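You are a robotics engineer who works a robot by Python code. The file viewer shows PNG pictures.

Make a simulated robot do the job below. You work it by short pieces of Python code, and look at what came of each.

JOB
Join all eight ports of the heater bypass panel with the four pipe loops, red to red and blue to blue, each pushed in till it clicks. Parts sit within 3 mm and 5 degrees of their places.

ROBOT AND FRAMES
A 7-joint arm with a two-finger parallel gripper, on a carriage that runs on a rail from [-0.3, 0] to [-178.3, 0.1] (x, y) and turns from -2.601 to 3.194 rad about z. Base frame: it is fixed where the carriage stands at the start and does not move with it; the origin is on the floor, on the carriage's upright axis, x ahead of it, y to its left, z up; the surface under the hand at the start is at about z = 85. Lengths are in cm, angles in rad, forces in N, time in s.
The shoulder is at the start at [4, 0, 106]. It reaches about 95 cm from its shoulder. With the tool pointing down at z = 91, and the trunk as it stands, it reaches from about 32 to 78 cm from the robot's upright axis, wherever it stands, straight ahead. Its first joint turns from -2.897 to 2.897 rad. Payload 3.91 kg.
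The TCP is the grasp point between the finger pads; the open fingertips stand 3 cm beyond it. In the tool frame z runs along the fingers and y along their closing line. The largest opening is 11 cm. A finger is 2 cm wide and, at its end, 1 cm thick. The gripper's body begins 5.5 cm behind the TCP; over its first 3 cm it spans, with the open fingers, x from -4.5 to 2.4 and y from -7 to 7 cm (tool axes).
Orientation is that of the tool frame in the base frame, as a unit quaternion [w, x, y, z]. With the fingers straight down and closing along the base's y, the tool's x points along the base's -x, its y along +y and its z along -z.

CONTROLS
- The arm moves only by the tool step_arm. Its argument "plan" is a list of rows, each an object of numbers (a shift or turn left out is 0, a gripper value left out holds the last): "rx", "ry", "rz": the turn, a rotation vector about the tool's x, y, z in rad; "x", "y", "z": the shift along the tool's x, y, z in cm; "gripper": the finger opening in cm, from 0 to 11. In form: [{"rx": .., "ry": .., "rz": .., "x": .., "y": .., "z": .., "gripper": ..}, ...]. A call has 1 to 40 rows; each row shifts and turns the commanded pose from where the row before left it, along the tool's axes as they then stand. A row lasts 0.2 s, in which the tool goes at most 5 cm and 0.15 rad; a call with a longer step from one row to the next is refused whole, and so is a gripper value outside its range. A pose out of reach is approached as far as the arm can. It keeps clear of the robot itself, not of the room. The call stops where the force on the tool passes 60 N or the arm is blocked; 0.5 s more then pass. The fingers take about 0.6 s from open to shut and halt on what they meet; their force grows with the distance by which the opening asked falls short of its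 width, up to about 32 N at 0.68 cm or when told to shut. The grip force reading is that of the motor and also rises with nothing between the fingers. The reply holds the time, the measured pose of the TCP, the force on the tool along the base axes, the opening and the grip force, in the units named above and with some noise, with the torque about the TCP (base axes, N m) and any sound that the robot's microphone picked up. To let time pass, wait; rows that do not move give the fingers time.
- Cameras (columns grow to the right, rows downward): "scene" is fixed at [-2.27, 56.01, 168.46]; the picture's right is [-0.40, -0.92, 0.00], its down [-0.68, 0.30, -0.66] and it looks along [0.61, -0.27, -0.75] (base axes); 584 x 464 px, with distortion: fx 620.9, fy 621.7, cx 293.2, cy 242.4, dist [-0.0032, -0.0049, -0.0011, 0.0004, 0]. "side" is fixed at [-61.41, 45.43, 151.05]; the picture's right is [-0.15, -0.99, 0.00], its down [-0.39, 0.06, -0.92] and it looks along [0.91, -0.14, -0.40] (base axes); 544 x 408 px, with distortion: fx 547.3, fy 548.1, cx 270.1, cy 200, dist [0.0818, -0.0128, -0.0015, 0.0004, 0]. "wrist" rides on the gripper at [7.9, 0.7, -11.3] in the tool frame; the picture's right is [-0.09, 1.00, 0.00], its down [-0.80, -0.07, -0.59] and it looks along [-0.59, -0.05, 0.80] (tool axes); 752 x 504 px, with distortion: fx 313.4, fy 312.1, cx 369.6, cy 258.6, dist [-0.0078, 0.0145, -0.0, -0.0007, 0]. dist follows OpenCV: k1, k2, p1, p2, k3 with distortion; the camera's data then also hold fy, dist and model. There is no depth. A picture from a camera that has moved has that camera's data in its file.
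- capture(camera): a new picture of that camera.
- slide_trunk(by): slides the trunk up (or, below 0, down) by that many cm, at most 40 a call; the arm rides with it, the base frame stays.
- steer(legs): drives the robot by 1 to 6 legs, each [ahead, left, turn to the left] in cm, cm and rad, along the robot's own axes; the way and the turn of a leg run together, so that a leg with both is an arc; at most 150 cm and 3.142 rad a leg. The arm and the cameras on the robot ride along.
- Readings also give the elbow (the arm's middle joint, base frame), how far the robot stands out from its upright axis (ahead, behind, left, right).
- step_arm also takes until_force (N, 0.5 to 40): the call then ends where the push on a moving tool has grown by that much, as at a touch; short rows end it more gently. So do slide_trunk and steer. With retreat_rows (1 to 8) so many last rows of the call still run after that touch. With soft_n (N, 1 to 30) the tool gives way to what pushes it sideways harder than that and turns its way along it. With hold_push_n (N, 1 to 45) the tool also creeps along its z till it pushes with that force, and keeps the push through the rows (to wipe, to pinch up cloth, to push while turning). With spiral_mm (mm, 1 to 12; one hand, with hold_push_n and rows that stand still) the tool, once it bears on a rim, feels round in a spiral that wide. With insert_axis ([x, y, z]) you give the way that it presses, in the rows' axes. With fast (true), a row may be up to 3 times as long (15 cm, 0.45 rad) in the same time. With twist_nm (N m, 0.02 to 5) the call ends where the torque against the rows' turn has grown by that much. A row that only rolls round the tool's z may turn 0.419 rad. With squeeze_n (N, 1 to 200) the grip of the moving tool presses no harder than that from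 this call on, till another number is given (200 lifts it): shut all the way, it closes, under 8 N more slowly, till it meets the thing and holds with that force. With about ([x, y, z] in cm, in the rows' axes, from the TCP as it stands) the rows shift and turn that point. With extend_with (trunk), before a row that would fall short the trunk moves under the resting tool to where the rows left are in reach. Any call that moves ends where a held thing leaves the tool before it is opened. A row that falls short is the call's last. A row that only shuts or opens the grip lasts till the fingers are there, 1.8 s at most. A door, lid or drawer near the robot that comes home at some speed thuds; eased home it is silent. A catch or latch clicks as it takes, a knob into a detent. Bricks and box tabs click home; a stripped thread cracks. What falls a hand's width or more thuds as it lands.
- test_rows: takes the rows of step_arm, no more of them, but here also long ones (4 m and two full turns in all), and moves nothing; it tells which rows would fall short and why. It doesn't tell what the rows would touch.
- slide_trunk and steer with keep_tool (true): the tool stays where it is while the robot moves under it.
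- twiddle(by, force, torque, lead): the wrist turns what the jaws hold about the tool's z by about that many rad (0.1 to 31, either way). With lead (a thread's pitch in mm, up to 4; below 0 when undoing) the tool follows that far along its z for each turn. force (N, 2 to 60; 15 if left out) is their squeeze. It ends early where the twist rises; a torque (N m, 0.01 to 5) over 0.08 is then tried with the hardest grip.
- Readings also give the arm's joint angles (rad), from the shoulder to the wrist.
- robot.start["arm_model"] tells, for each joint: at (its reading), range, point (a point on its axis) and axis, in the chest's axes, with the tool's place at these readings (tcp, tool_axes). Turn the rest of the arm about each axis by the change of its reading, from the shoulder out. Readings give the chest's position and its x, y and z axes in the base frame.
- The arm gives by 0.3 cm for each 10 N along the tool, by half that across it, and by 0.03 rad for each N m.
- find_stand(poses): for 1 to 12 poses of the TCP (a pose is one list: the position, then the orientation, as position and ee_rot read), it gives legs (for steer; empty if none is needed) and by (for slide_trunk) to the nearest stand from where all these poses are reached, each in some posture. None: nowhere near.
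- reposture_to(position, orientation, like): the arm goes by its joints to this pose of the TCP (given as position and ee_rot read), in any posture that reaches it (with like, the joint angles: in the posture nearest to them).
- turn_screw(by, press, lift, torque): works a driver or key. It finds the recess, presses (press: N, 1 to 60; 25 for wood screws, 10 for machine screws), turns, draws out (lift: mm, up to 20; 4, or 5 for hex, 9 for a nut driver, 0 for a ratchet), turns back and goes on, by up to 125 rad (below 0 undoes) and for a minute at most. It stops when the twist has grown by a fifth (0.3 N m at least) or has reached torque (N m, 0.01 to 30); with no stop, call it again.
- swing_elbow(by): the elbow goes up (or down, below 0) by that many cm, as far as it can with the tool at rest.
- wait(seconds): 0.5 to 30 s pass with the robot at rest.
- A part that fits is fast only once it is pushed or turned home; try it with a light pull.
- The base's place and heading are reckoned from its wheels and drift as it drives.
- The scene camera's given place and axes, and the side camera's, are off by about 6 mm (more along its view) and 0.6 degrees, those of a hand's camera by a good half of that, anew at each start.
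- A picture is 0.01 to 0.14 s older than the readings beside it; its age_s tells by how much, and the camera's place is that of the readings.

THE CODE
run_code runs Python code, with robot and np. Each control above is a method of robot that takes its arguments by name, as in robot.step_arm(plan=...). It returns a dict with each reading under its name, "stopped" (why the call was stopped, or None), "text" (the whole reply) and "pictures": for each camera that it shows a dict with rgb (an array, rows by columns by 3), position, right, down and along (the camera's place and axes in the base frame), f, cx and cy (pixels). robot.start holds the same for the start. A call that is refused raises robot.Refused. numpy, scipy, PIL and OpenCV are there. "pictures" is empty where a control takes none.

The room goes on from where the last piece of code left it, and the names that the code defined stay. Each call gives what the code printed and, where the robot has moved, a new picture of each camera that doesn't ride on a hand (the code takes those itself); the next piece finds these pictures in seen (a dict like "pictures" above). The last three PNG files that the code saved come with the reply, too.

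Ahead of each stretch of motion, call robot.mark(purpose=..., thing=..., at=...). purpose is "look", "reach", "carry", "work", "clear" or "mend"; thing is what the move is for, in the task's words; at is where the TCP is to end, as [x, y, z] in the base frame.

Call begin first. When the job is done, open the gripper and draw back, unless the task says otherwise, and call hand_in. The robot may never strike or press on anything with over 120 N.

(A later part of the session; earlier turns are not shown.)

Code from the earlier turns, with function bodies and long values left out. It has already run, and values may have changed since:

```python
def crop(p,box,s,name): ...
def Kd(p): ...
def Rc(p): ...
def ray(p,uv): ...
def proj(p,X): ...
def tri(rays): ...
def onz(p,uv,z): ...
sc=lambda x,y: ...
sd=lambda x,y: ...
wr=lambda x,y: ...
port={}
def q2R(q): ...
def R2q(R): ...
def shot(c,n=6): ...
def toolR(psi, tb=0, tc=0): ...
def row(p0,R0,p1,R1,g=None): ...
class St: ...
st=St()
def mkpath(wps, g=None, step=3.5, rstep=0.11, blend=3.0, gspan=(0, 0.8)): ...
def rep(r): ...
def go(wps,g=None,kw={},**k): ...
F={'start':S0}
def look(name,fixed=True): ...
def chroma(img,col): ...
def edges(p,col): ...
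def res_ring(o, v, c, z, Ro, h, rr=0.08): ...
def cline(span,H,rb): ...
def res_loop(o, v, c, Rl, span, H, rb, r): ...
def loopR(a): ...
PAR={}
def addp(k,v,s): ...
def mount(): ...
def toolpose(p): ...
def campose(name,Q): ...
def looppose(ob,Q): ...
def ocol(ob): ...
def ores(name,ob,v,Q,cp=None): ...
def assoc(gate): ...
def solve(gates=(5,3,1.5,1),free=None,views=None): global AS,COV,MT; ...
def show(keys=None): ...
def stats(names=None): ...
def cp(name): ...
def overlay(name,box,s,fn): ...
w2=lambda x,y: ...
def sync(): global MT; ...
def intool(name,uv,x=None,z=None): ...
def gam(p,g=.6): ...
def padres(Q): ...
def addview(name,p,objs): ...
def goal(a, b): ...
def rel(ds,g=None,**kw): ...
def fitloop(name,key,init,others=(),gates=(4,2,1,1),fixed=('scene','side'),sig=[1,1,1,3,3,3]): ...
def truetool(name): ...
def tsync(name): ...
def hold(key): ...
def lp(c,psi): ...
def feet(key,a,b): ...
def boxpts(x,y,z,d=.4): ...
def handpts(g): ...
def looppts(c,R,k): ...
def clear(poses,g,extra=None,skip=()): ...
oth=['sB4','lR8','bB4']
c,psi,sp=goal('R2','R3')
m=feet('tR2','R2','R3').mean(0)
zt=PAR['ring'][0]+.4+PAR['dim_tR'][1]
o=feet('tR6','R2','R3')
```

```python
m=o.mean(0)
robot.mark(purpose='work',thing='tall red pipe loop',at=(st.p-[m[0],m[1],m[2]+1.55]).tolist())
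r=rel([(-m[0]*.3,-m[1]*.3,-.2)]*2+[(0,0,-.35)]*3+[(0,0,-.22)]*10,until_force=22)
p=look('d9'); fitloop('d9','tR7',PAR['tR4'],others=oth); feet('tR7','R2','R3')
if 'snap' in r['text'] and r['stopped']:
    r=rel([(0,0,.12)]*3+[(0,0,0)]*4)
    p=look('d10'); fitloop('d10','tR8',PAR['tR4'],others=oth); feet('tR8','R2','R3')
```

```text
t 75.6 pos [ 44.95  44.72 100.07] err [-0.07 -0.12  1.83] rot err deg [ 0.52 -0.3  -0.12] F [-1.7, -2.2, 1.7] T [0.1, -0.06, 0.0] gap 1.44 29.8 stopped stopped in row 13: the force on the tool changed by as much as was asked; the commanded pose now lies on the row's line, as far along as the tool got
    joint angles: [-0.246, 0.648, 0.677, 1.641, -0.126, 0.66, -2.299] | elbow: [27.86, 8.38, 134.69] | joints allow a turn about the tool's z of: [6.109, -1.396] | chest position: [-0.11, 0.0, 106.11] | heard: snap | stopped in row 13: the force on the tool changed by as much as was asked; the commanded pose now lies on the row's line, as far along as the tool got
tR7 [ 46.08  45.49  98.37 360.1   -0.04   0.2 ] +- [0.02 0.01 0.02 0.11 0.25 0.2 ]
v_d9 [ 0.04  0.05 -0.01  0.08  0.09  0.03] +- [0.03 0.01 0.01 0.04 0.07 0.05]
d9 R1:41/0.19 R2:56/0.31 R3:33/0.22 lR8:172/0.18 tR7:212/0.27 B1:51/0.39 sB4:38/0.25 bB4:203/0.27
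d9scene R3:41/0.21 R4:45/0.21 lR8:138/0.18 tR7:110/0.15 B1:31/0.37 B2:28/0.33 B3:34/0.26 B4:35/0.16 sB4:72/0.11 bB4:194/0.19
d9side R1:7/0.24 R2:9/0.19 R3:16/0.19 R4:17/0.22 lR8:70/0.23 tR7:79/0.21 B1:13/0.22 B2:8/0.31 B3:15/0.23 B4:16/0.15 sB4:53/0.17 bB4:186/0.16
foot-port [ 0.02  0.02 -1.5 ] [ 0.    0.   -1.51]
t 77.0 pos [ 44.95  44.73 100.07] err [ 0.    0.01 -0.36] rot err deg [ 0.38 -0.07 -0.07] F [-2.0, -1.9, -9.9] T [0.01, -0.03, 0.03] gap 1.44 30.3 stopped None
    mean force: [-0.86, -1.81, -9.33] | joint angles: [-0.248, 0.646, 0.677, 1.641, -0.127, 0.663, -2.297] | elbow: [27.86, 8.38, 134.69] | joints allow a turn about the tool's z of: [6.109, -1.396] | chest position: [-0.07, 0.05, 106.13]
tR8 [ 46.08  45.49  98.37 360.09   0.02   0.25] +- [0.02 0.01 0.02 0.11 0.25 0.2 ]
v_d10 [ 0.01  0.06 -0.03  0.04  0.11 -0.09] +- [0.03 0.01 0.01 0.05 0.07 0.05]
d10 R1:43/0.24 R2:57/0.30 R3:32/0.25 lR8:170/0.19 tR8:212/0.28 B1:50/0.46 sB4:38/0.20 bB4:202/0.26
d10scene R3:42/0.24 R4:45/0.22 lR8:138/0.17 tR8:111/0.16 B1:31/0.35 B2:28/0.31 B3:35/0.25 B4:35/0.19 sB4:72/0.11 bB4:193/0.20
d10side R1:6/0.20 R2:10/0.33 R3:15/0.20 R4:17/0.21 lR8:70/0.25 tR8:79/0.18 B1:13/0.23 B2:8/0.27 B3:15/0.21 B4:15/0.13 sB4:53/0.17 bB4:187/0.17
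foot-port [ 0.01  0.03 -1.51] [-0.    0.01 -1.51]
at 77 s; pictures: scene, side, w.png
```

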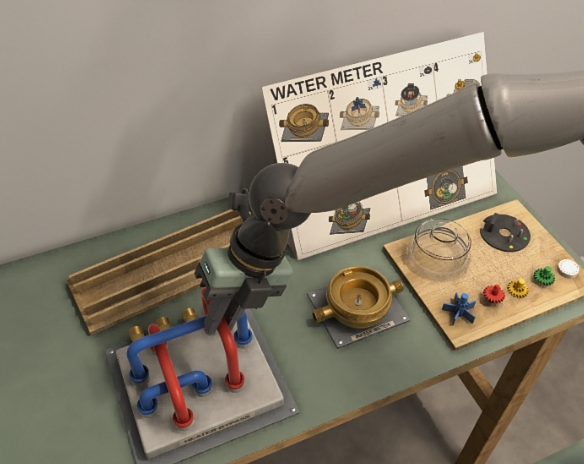

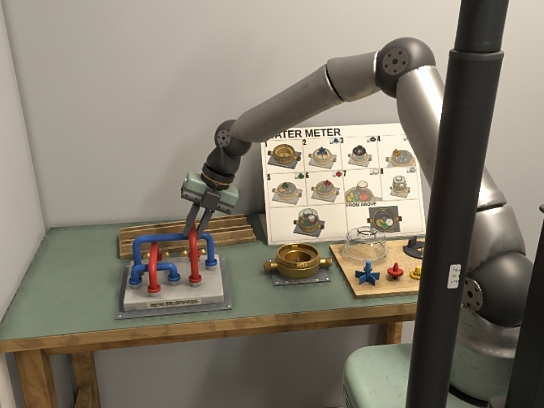

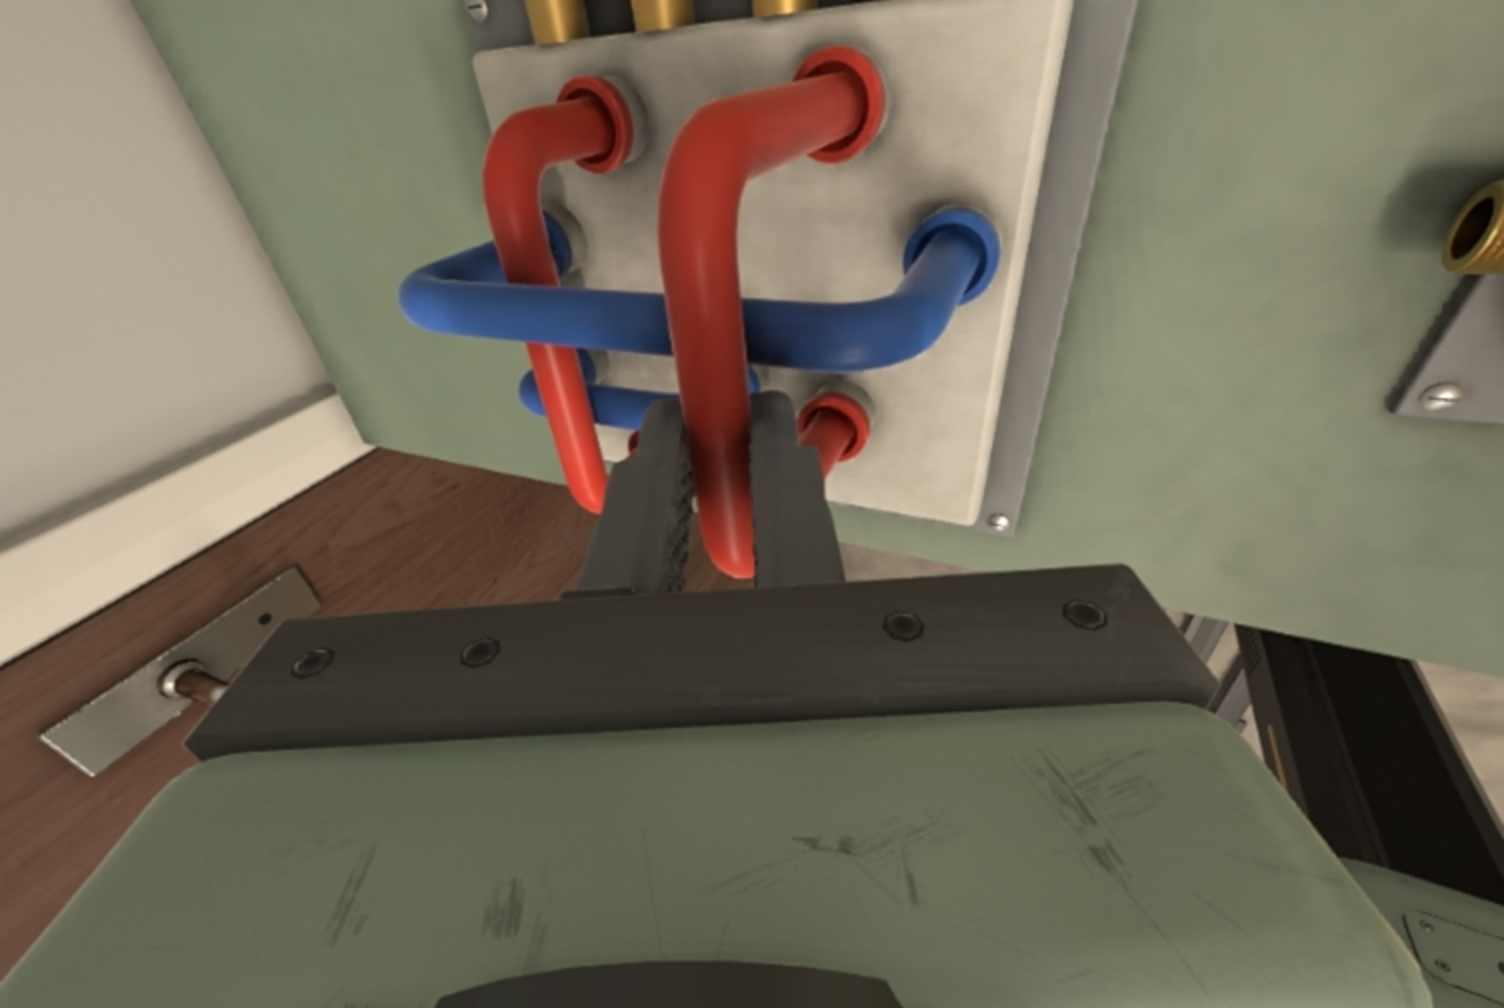

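```python
end=st.p-13*st.R[:,2]
robot.mark(purpose='clear',thing='tall red pipe loop',at=end.tolist())
rel([(0,0,-.3)],g=3.4)
go([(end,st.R)],g=8,step=2.6,gspan=(.3,1))
p=look('e1'); fin=['sB9','lR9','bB9','tR9']
for k,s in zip(fin,['sB4','lR8','bB4','tR8']): addp(k,PAR[s],[1,1,1,3,3,3])
objs=list(port)+fin
addview('e1',p,objs);addview('e1scene',F['e1']['scene'],objs);addview('e1side',F['e1']['side'],objs)
solve((4,2,1,1),free=fin+['v_e1'],views=['e1','e1scene','e1side']); show(fin); stats(['e1','e1scene','e1side'])
for k,a,b in zip(fin,['B3','R1','B1','R2'],['B4','R4','B2','R3']): feet(k,a,b)
crop(F['e1']['scene'],(80,270,310,464),5,'a.png');crop(F['e1']['side'],(100,190,240,330),7,'b.png')
```

```text
t 77.8 pos [ 44.93  44.71 100.12] err [-0.02 -0.01 -0.01] rot err deg [ 0.38 -0.07 -0.07] F [-0.4, -0.2, 0.1] T [0.0, -0.01, -0.02] gap 3.36 0.0 stopped None
    joint angles: [-0.25, 0.646, 0.675, 1.641, -0.127, 0.661, -2.295] | elbow: [27.86, 8.38, 134.69] | joints allow a turn about the tool's z of: [6.109, -1.396] | chest position: [-0.09, 0.03, 106.13]
t 79.6 pos [ 45.01  39.32 112.18] err [ 0.01 -0.02 -0.09] rot err deg [ 0.05 -0.14 -0.32] F [0.1, 0.1, 0.5] T [0.02, 0.0, 0.02] gap 7.96 0.0 stopped None
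    joint angles: [-0.052, 0.443, 0.799, 1.602, -0.01, 0.916, -2.379] | elbow: [22.38, 3.83, 139.38] | joints allow a turn about the tool's z of: [5.76, -1.396] | chest position: [-0.09, 0.03, 106.13]
sB9 [ 42.03  54.04  91.99 270.06  -0.39  -0.99] +- [0.02 0.04 0.03 0.33 0.64 1.25]
lR9 [ 44.73  54.01  94.09 360.03   0.15   0.58] +- [0.04 0.01 0.03 0.15 0.37 0.58]
bB9 [ 47.24  49.8   96.22 270.     0.19  -0.14] +- [0.01 0.02 0.02 0.09 0.19 0.38]
tR9 [ 46.09  45.49  98.31 360.11  -0.02   0.21] +- [0.03 0.01 0.03 0.11 0.31 0.21]
e1 R1:32/0.21 R2:37/0.17 R3:27/0.24 R4:18/0.35 lR9:125/0.17 tR9:173/0.16 B1:32/0.14 sB9:41/0.17 bB9:132/0.18
e1scene R2:6/0.35 R3:44/0.20 R4:45/0.26 lR9:138/0.16 tR9:161/0.14 B1:28/0.37 B2:27/0.34 B3:34/0.24 B4:35/0.17 sB9:71/0.09 bB9:238/0.17
e1side R1:6/0.19 R2:11/0.32 R3:16/0.16 R4:17/0.21 lR9:70/0.22 tR9:99/0.14 B1:12/0.24 B2:8/0.29 B3:14/0.22 B4:16/0.16 sB9:53/0.17 bB9:199/0.15
foot-port [-0.06 -0.04 -1.55] [-0.07 -0.04 -1.61]
foot-port [-0.01  0.04 -1.66] [-0.02  0.03 -1.62]
foot-port [-0.01 -0.01 -1.58] [-0.03  0.01 -1.52]
foot-port [ 0.03  0.02 -1.57] [ 0.01 -0.   -1.57]
at 80 s; pictures: scene, side, w.png, a.png, b.png
```

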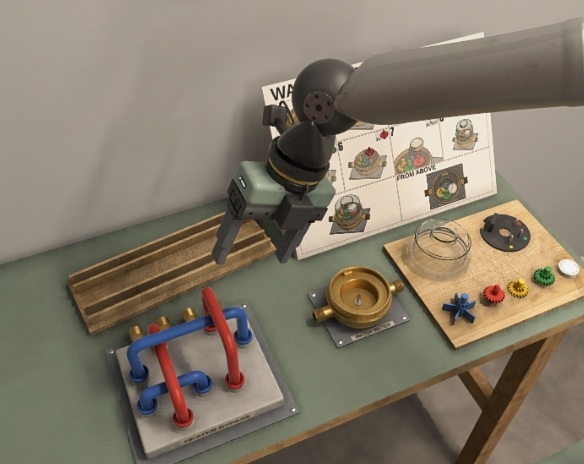

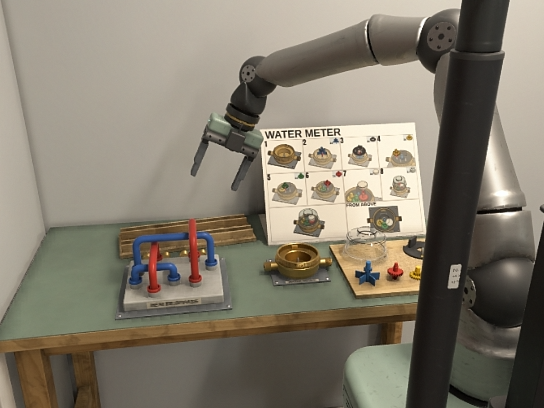

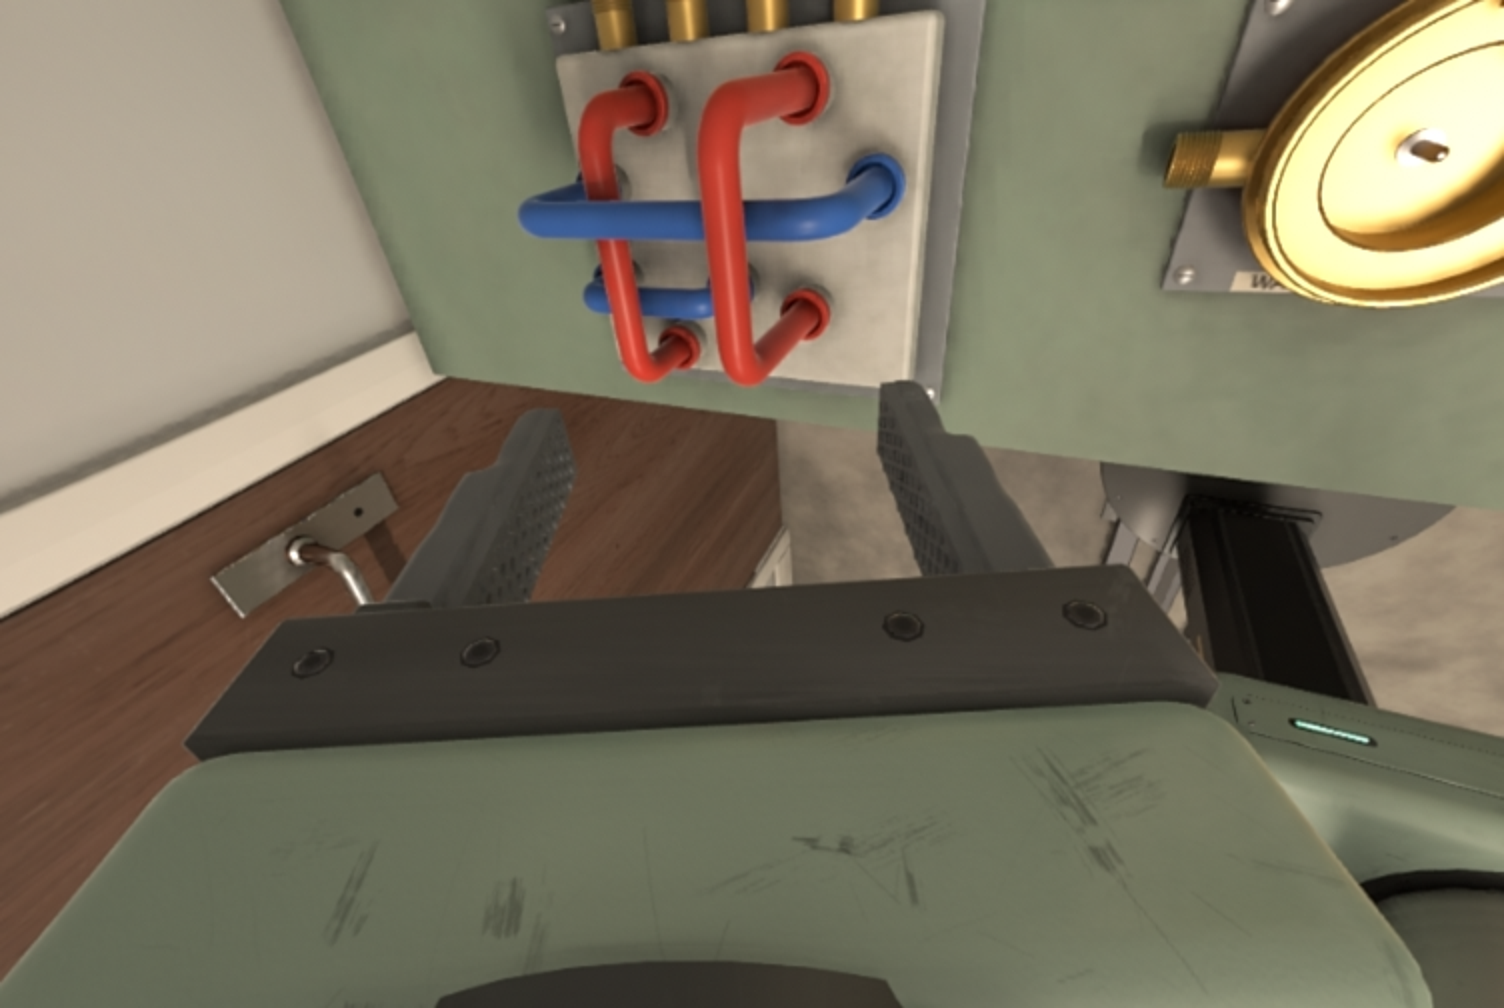

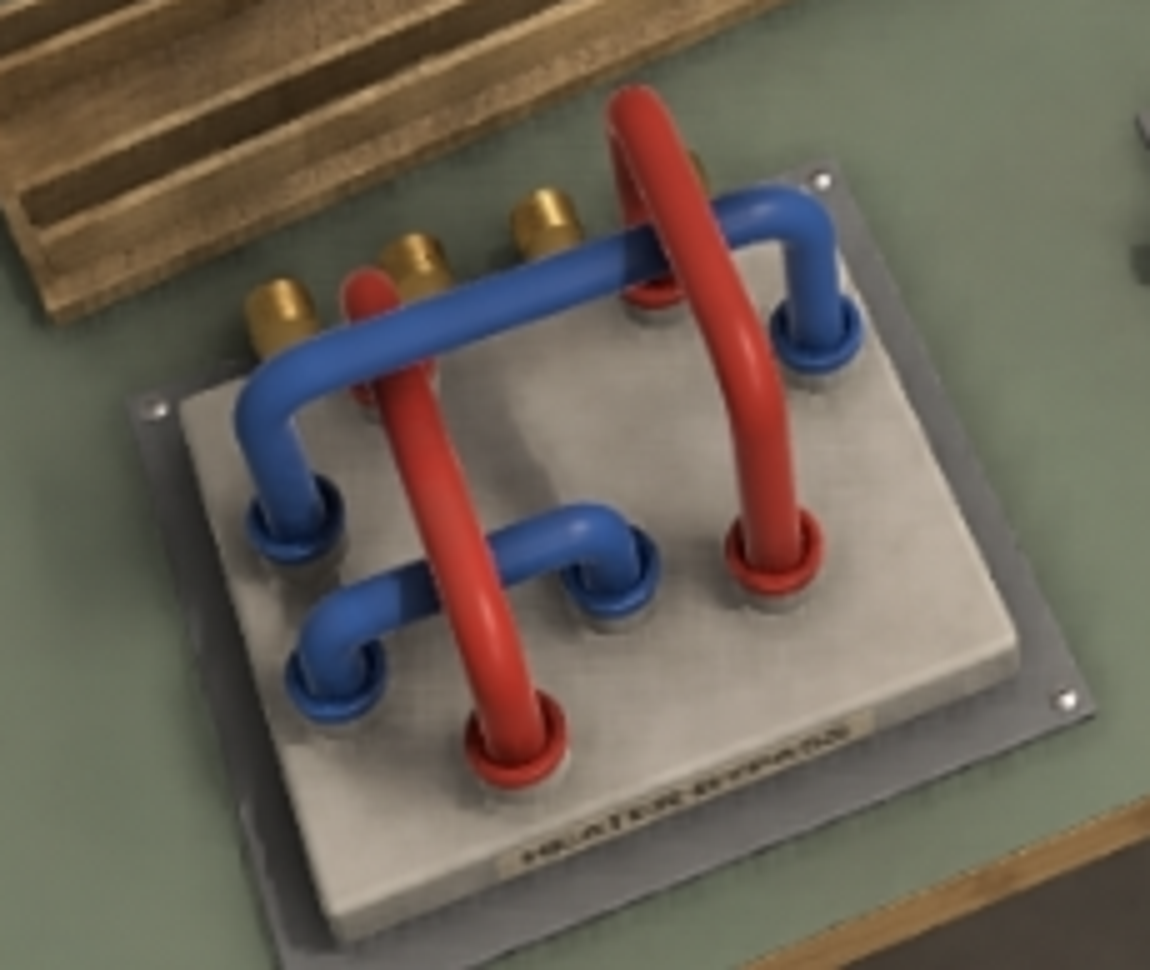

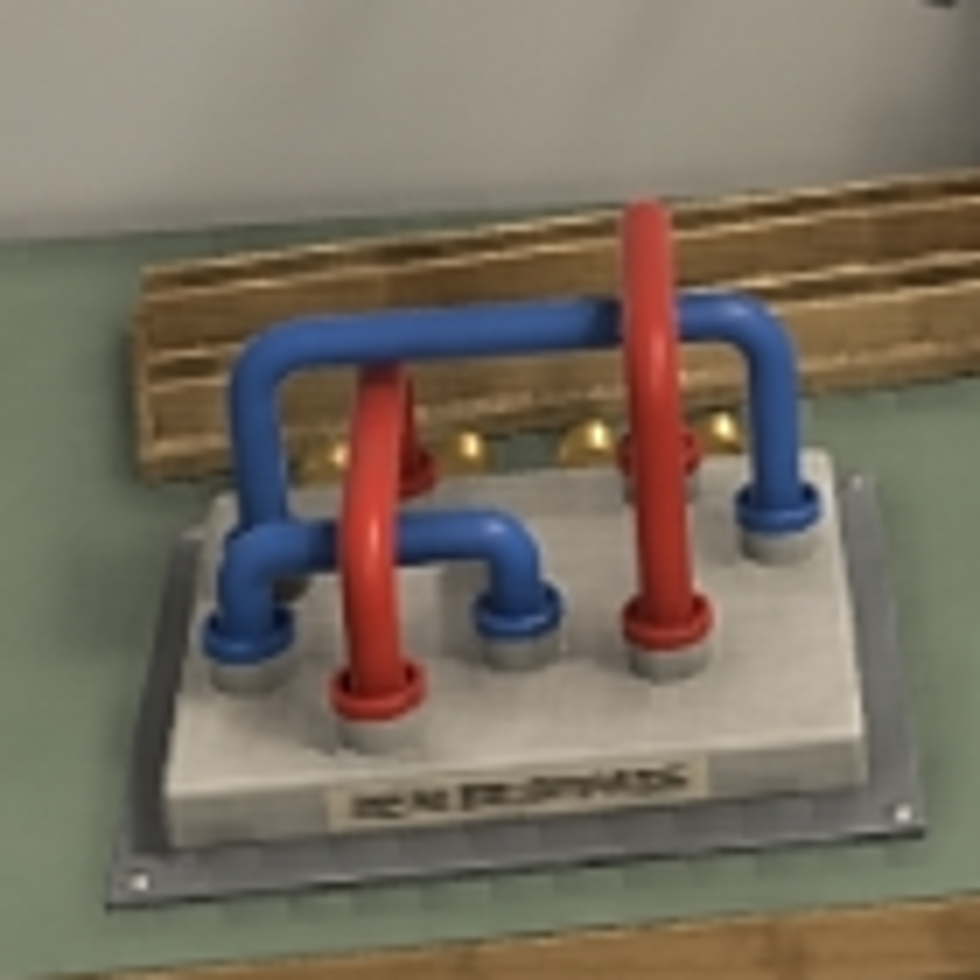

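Request:
hand_in()

```text
Handed in.
```

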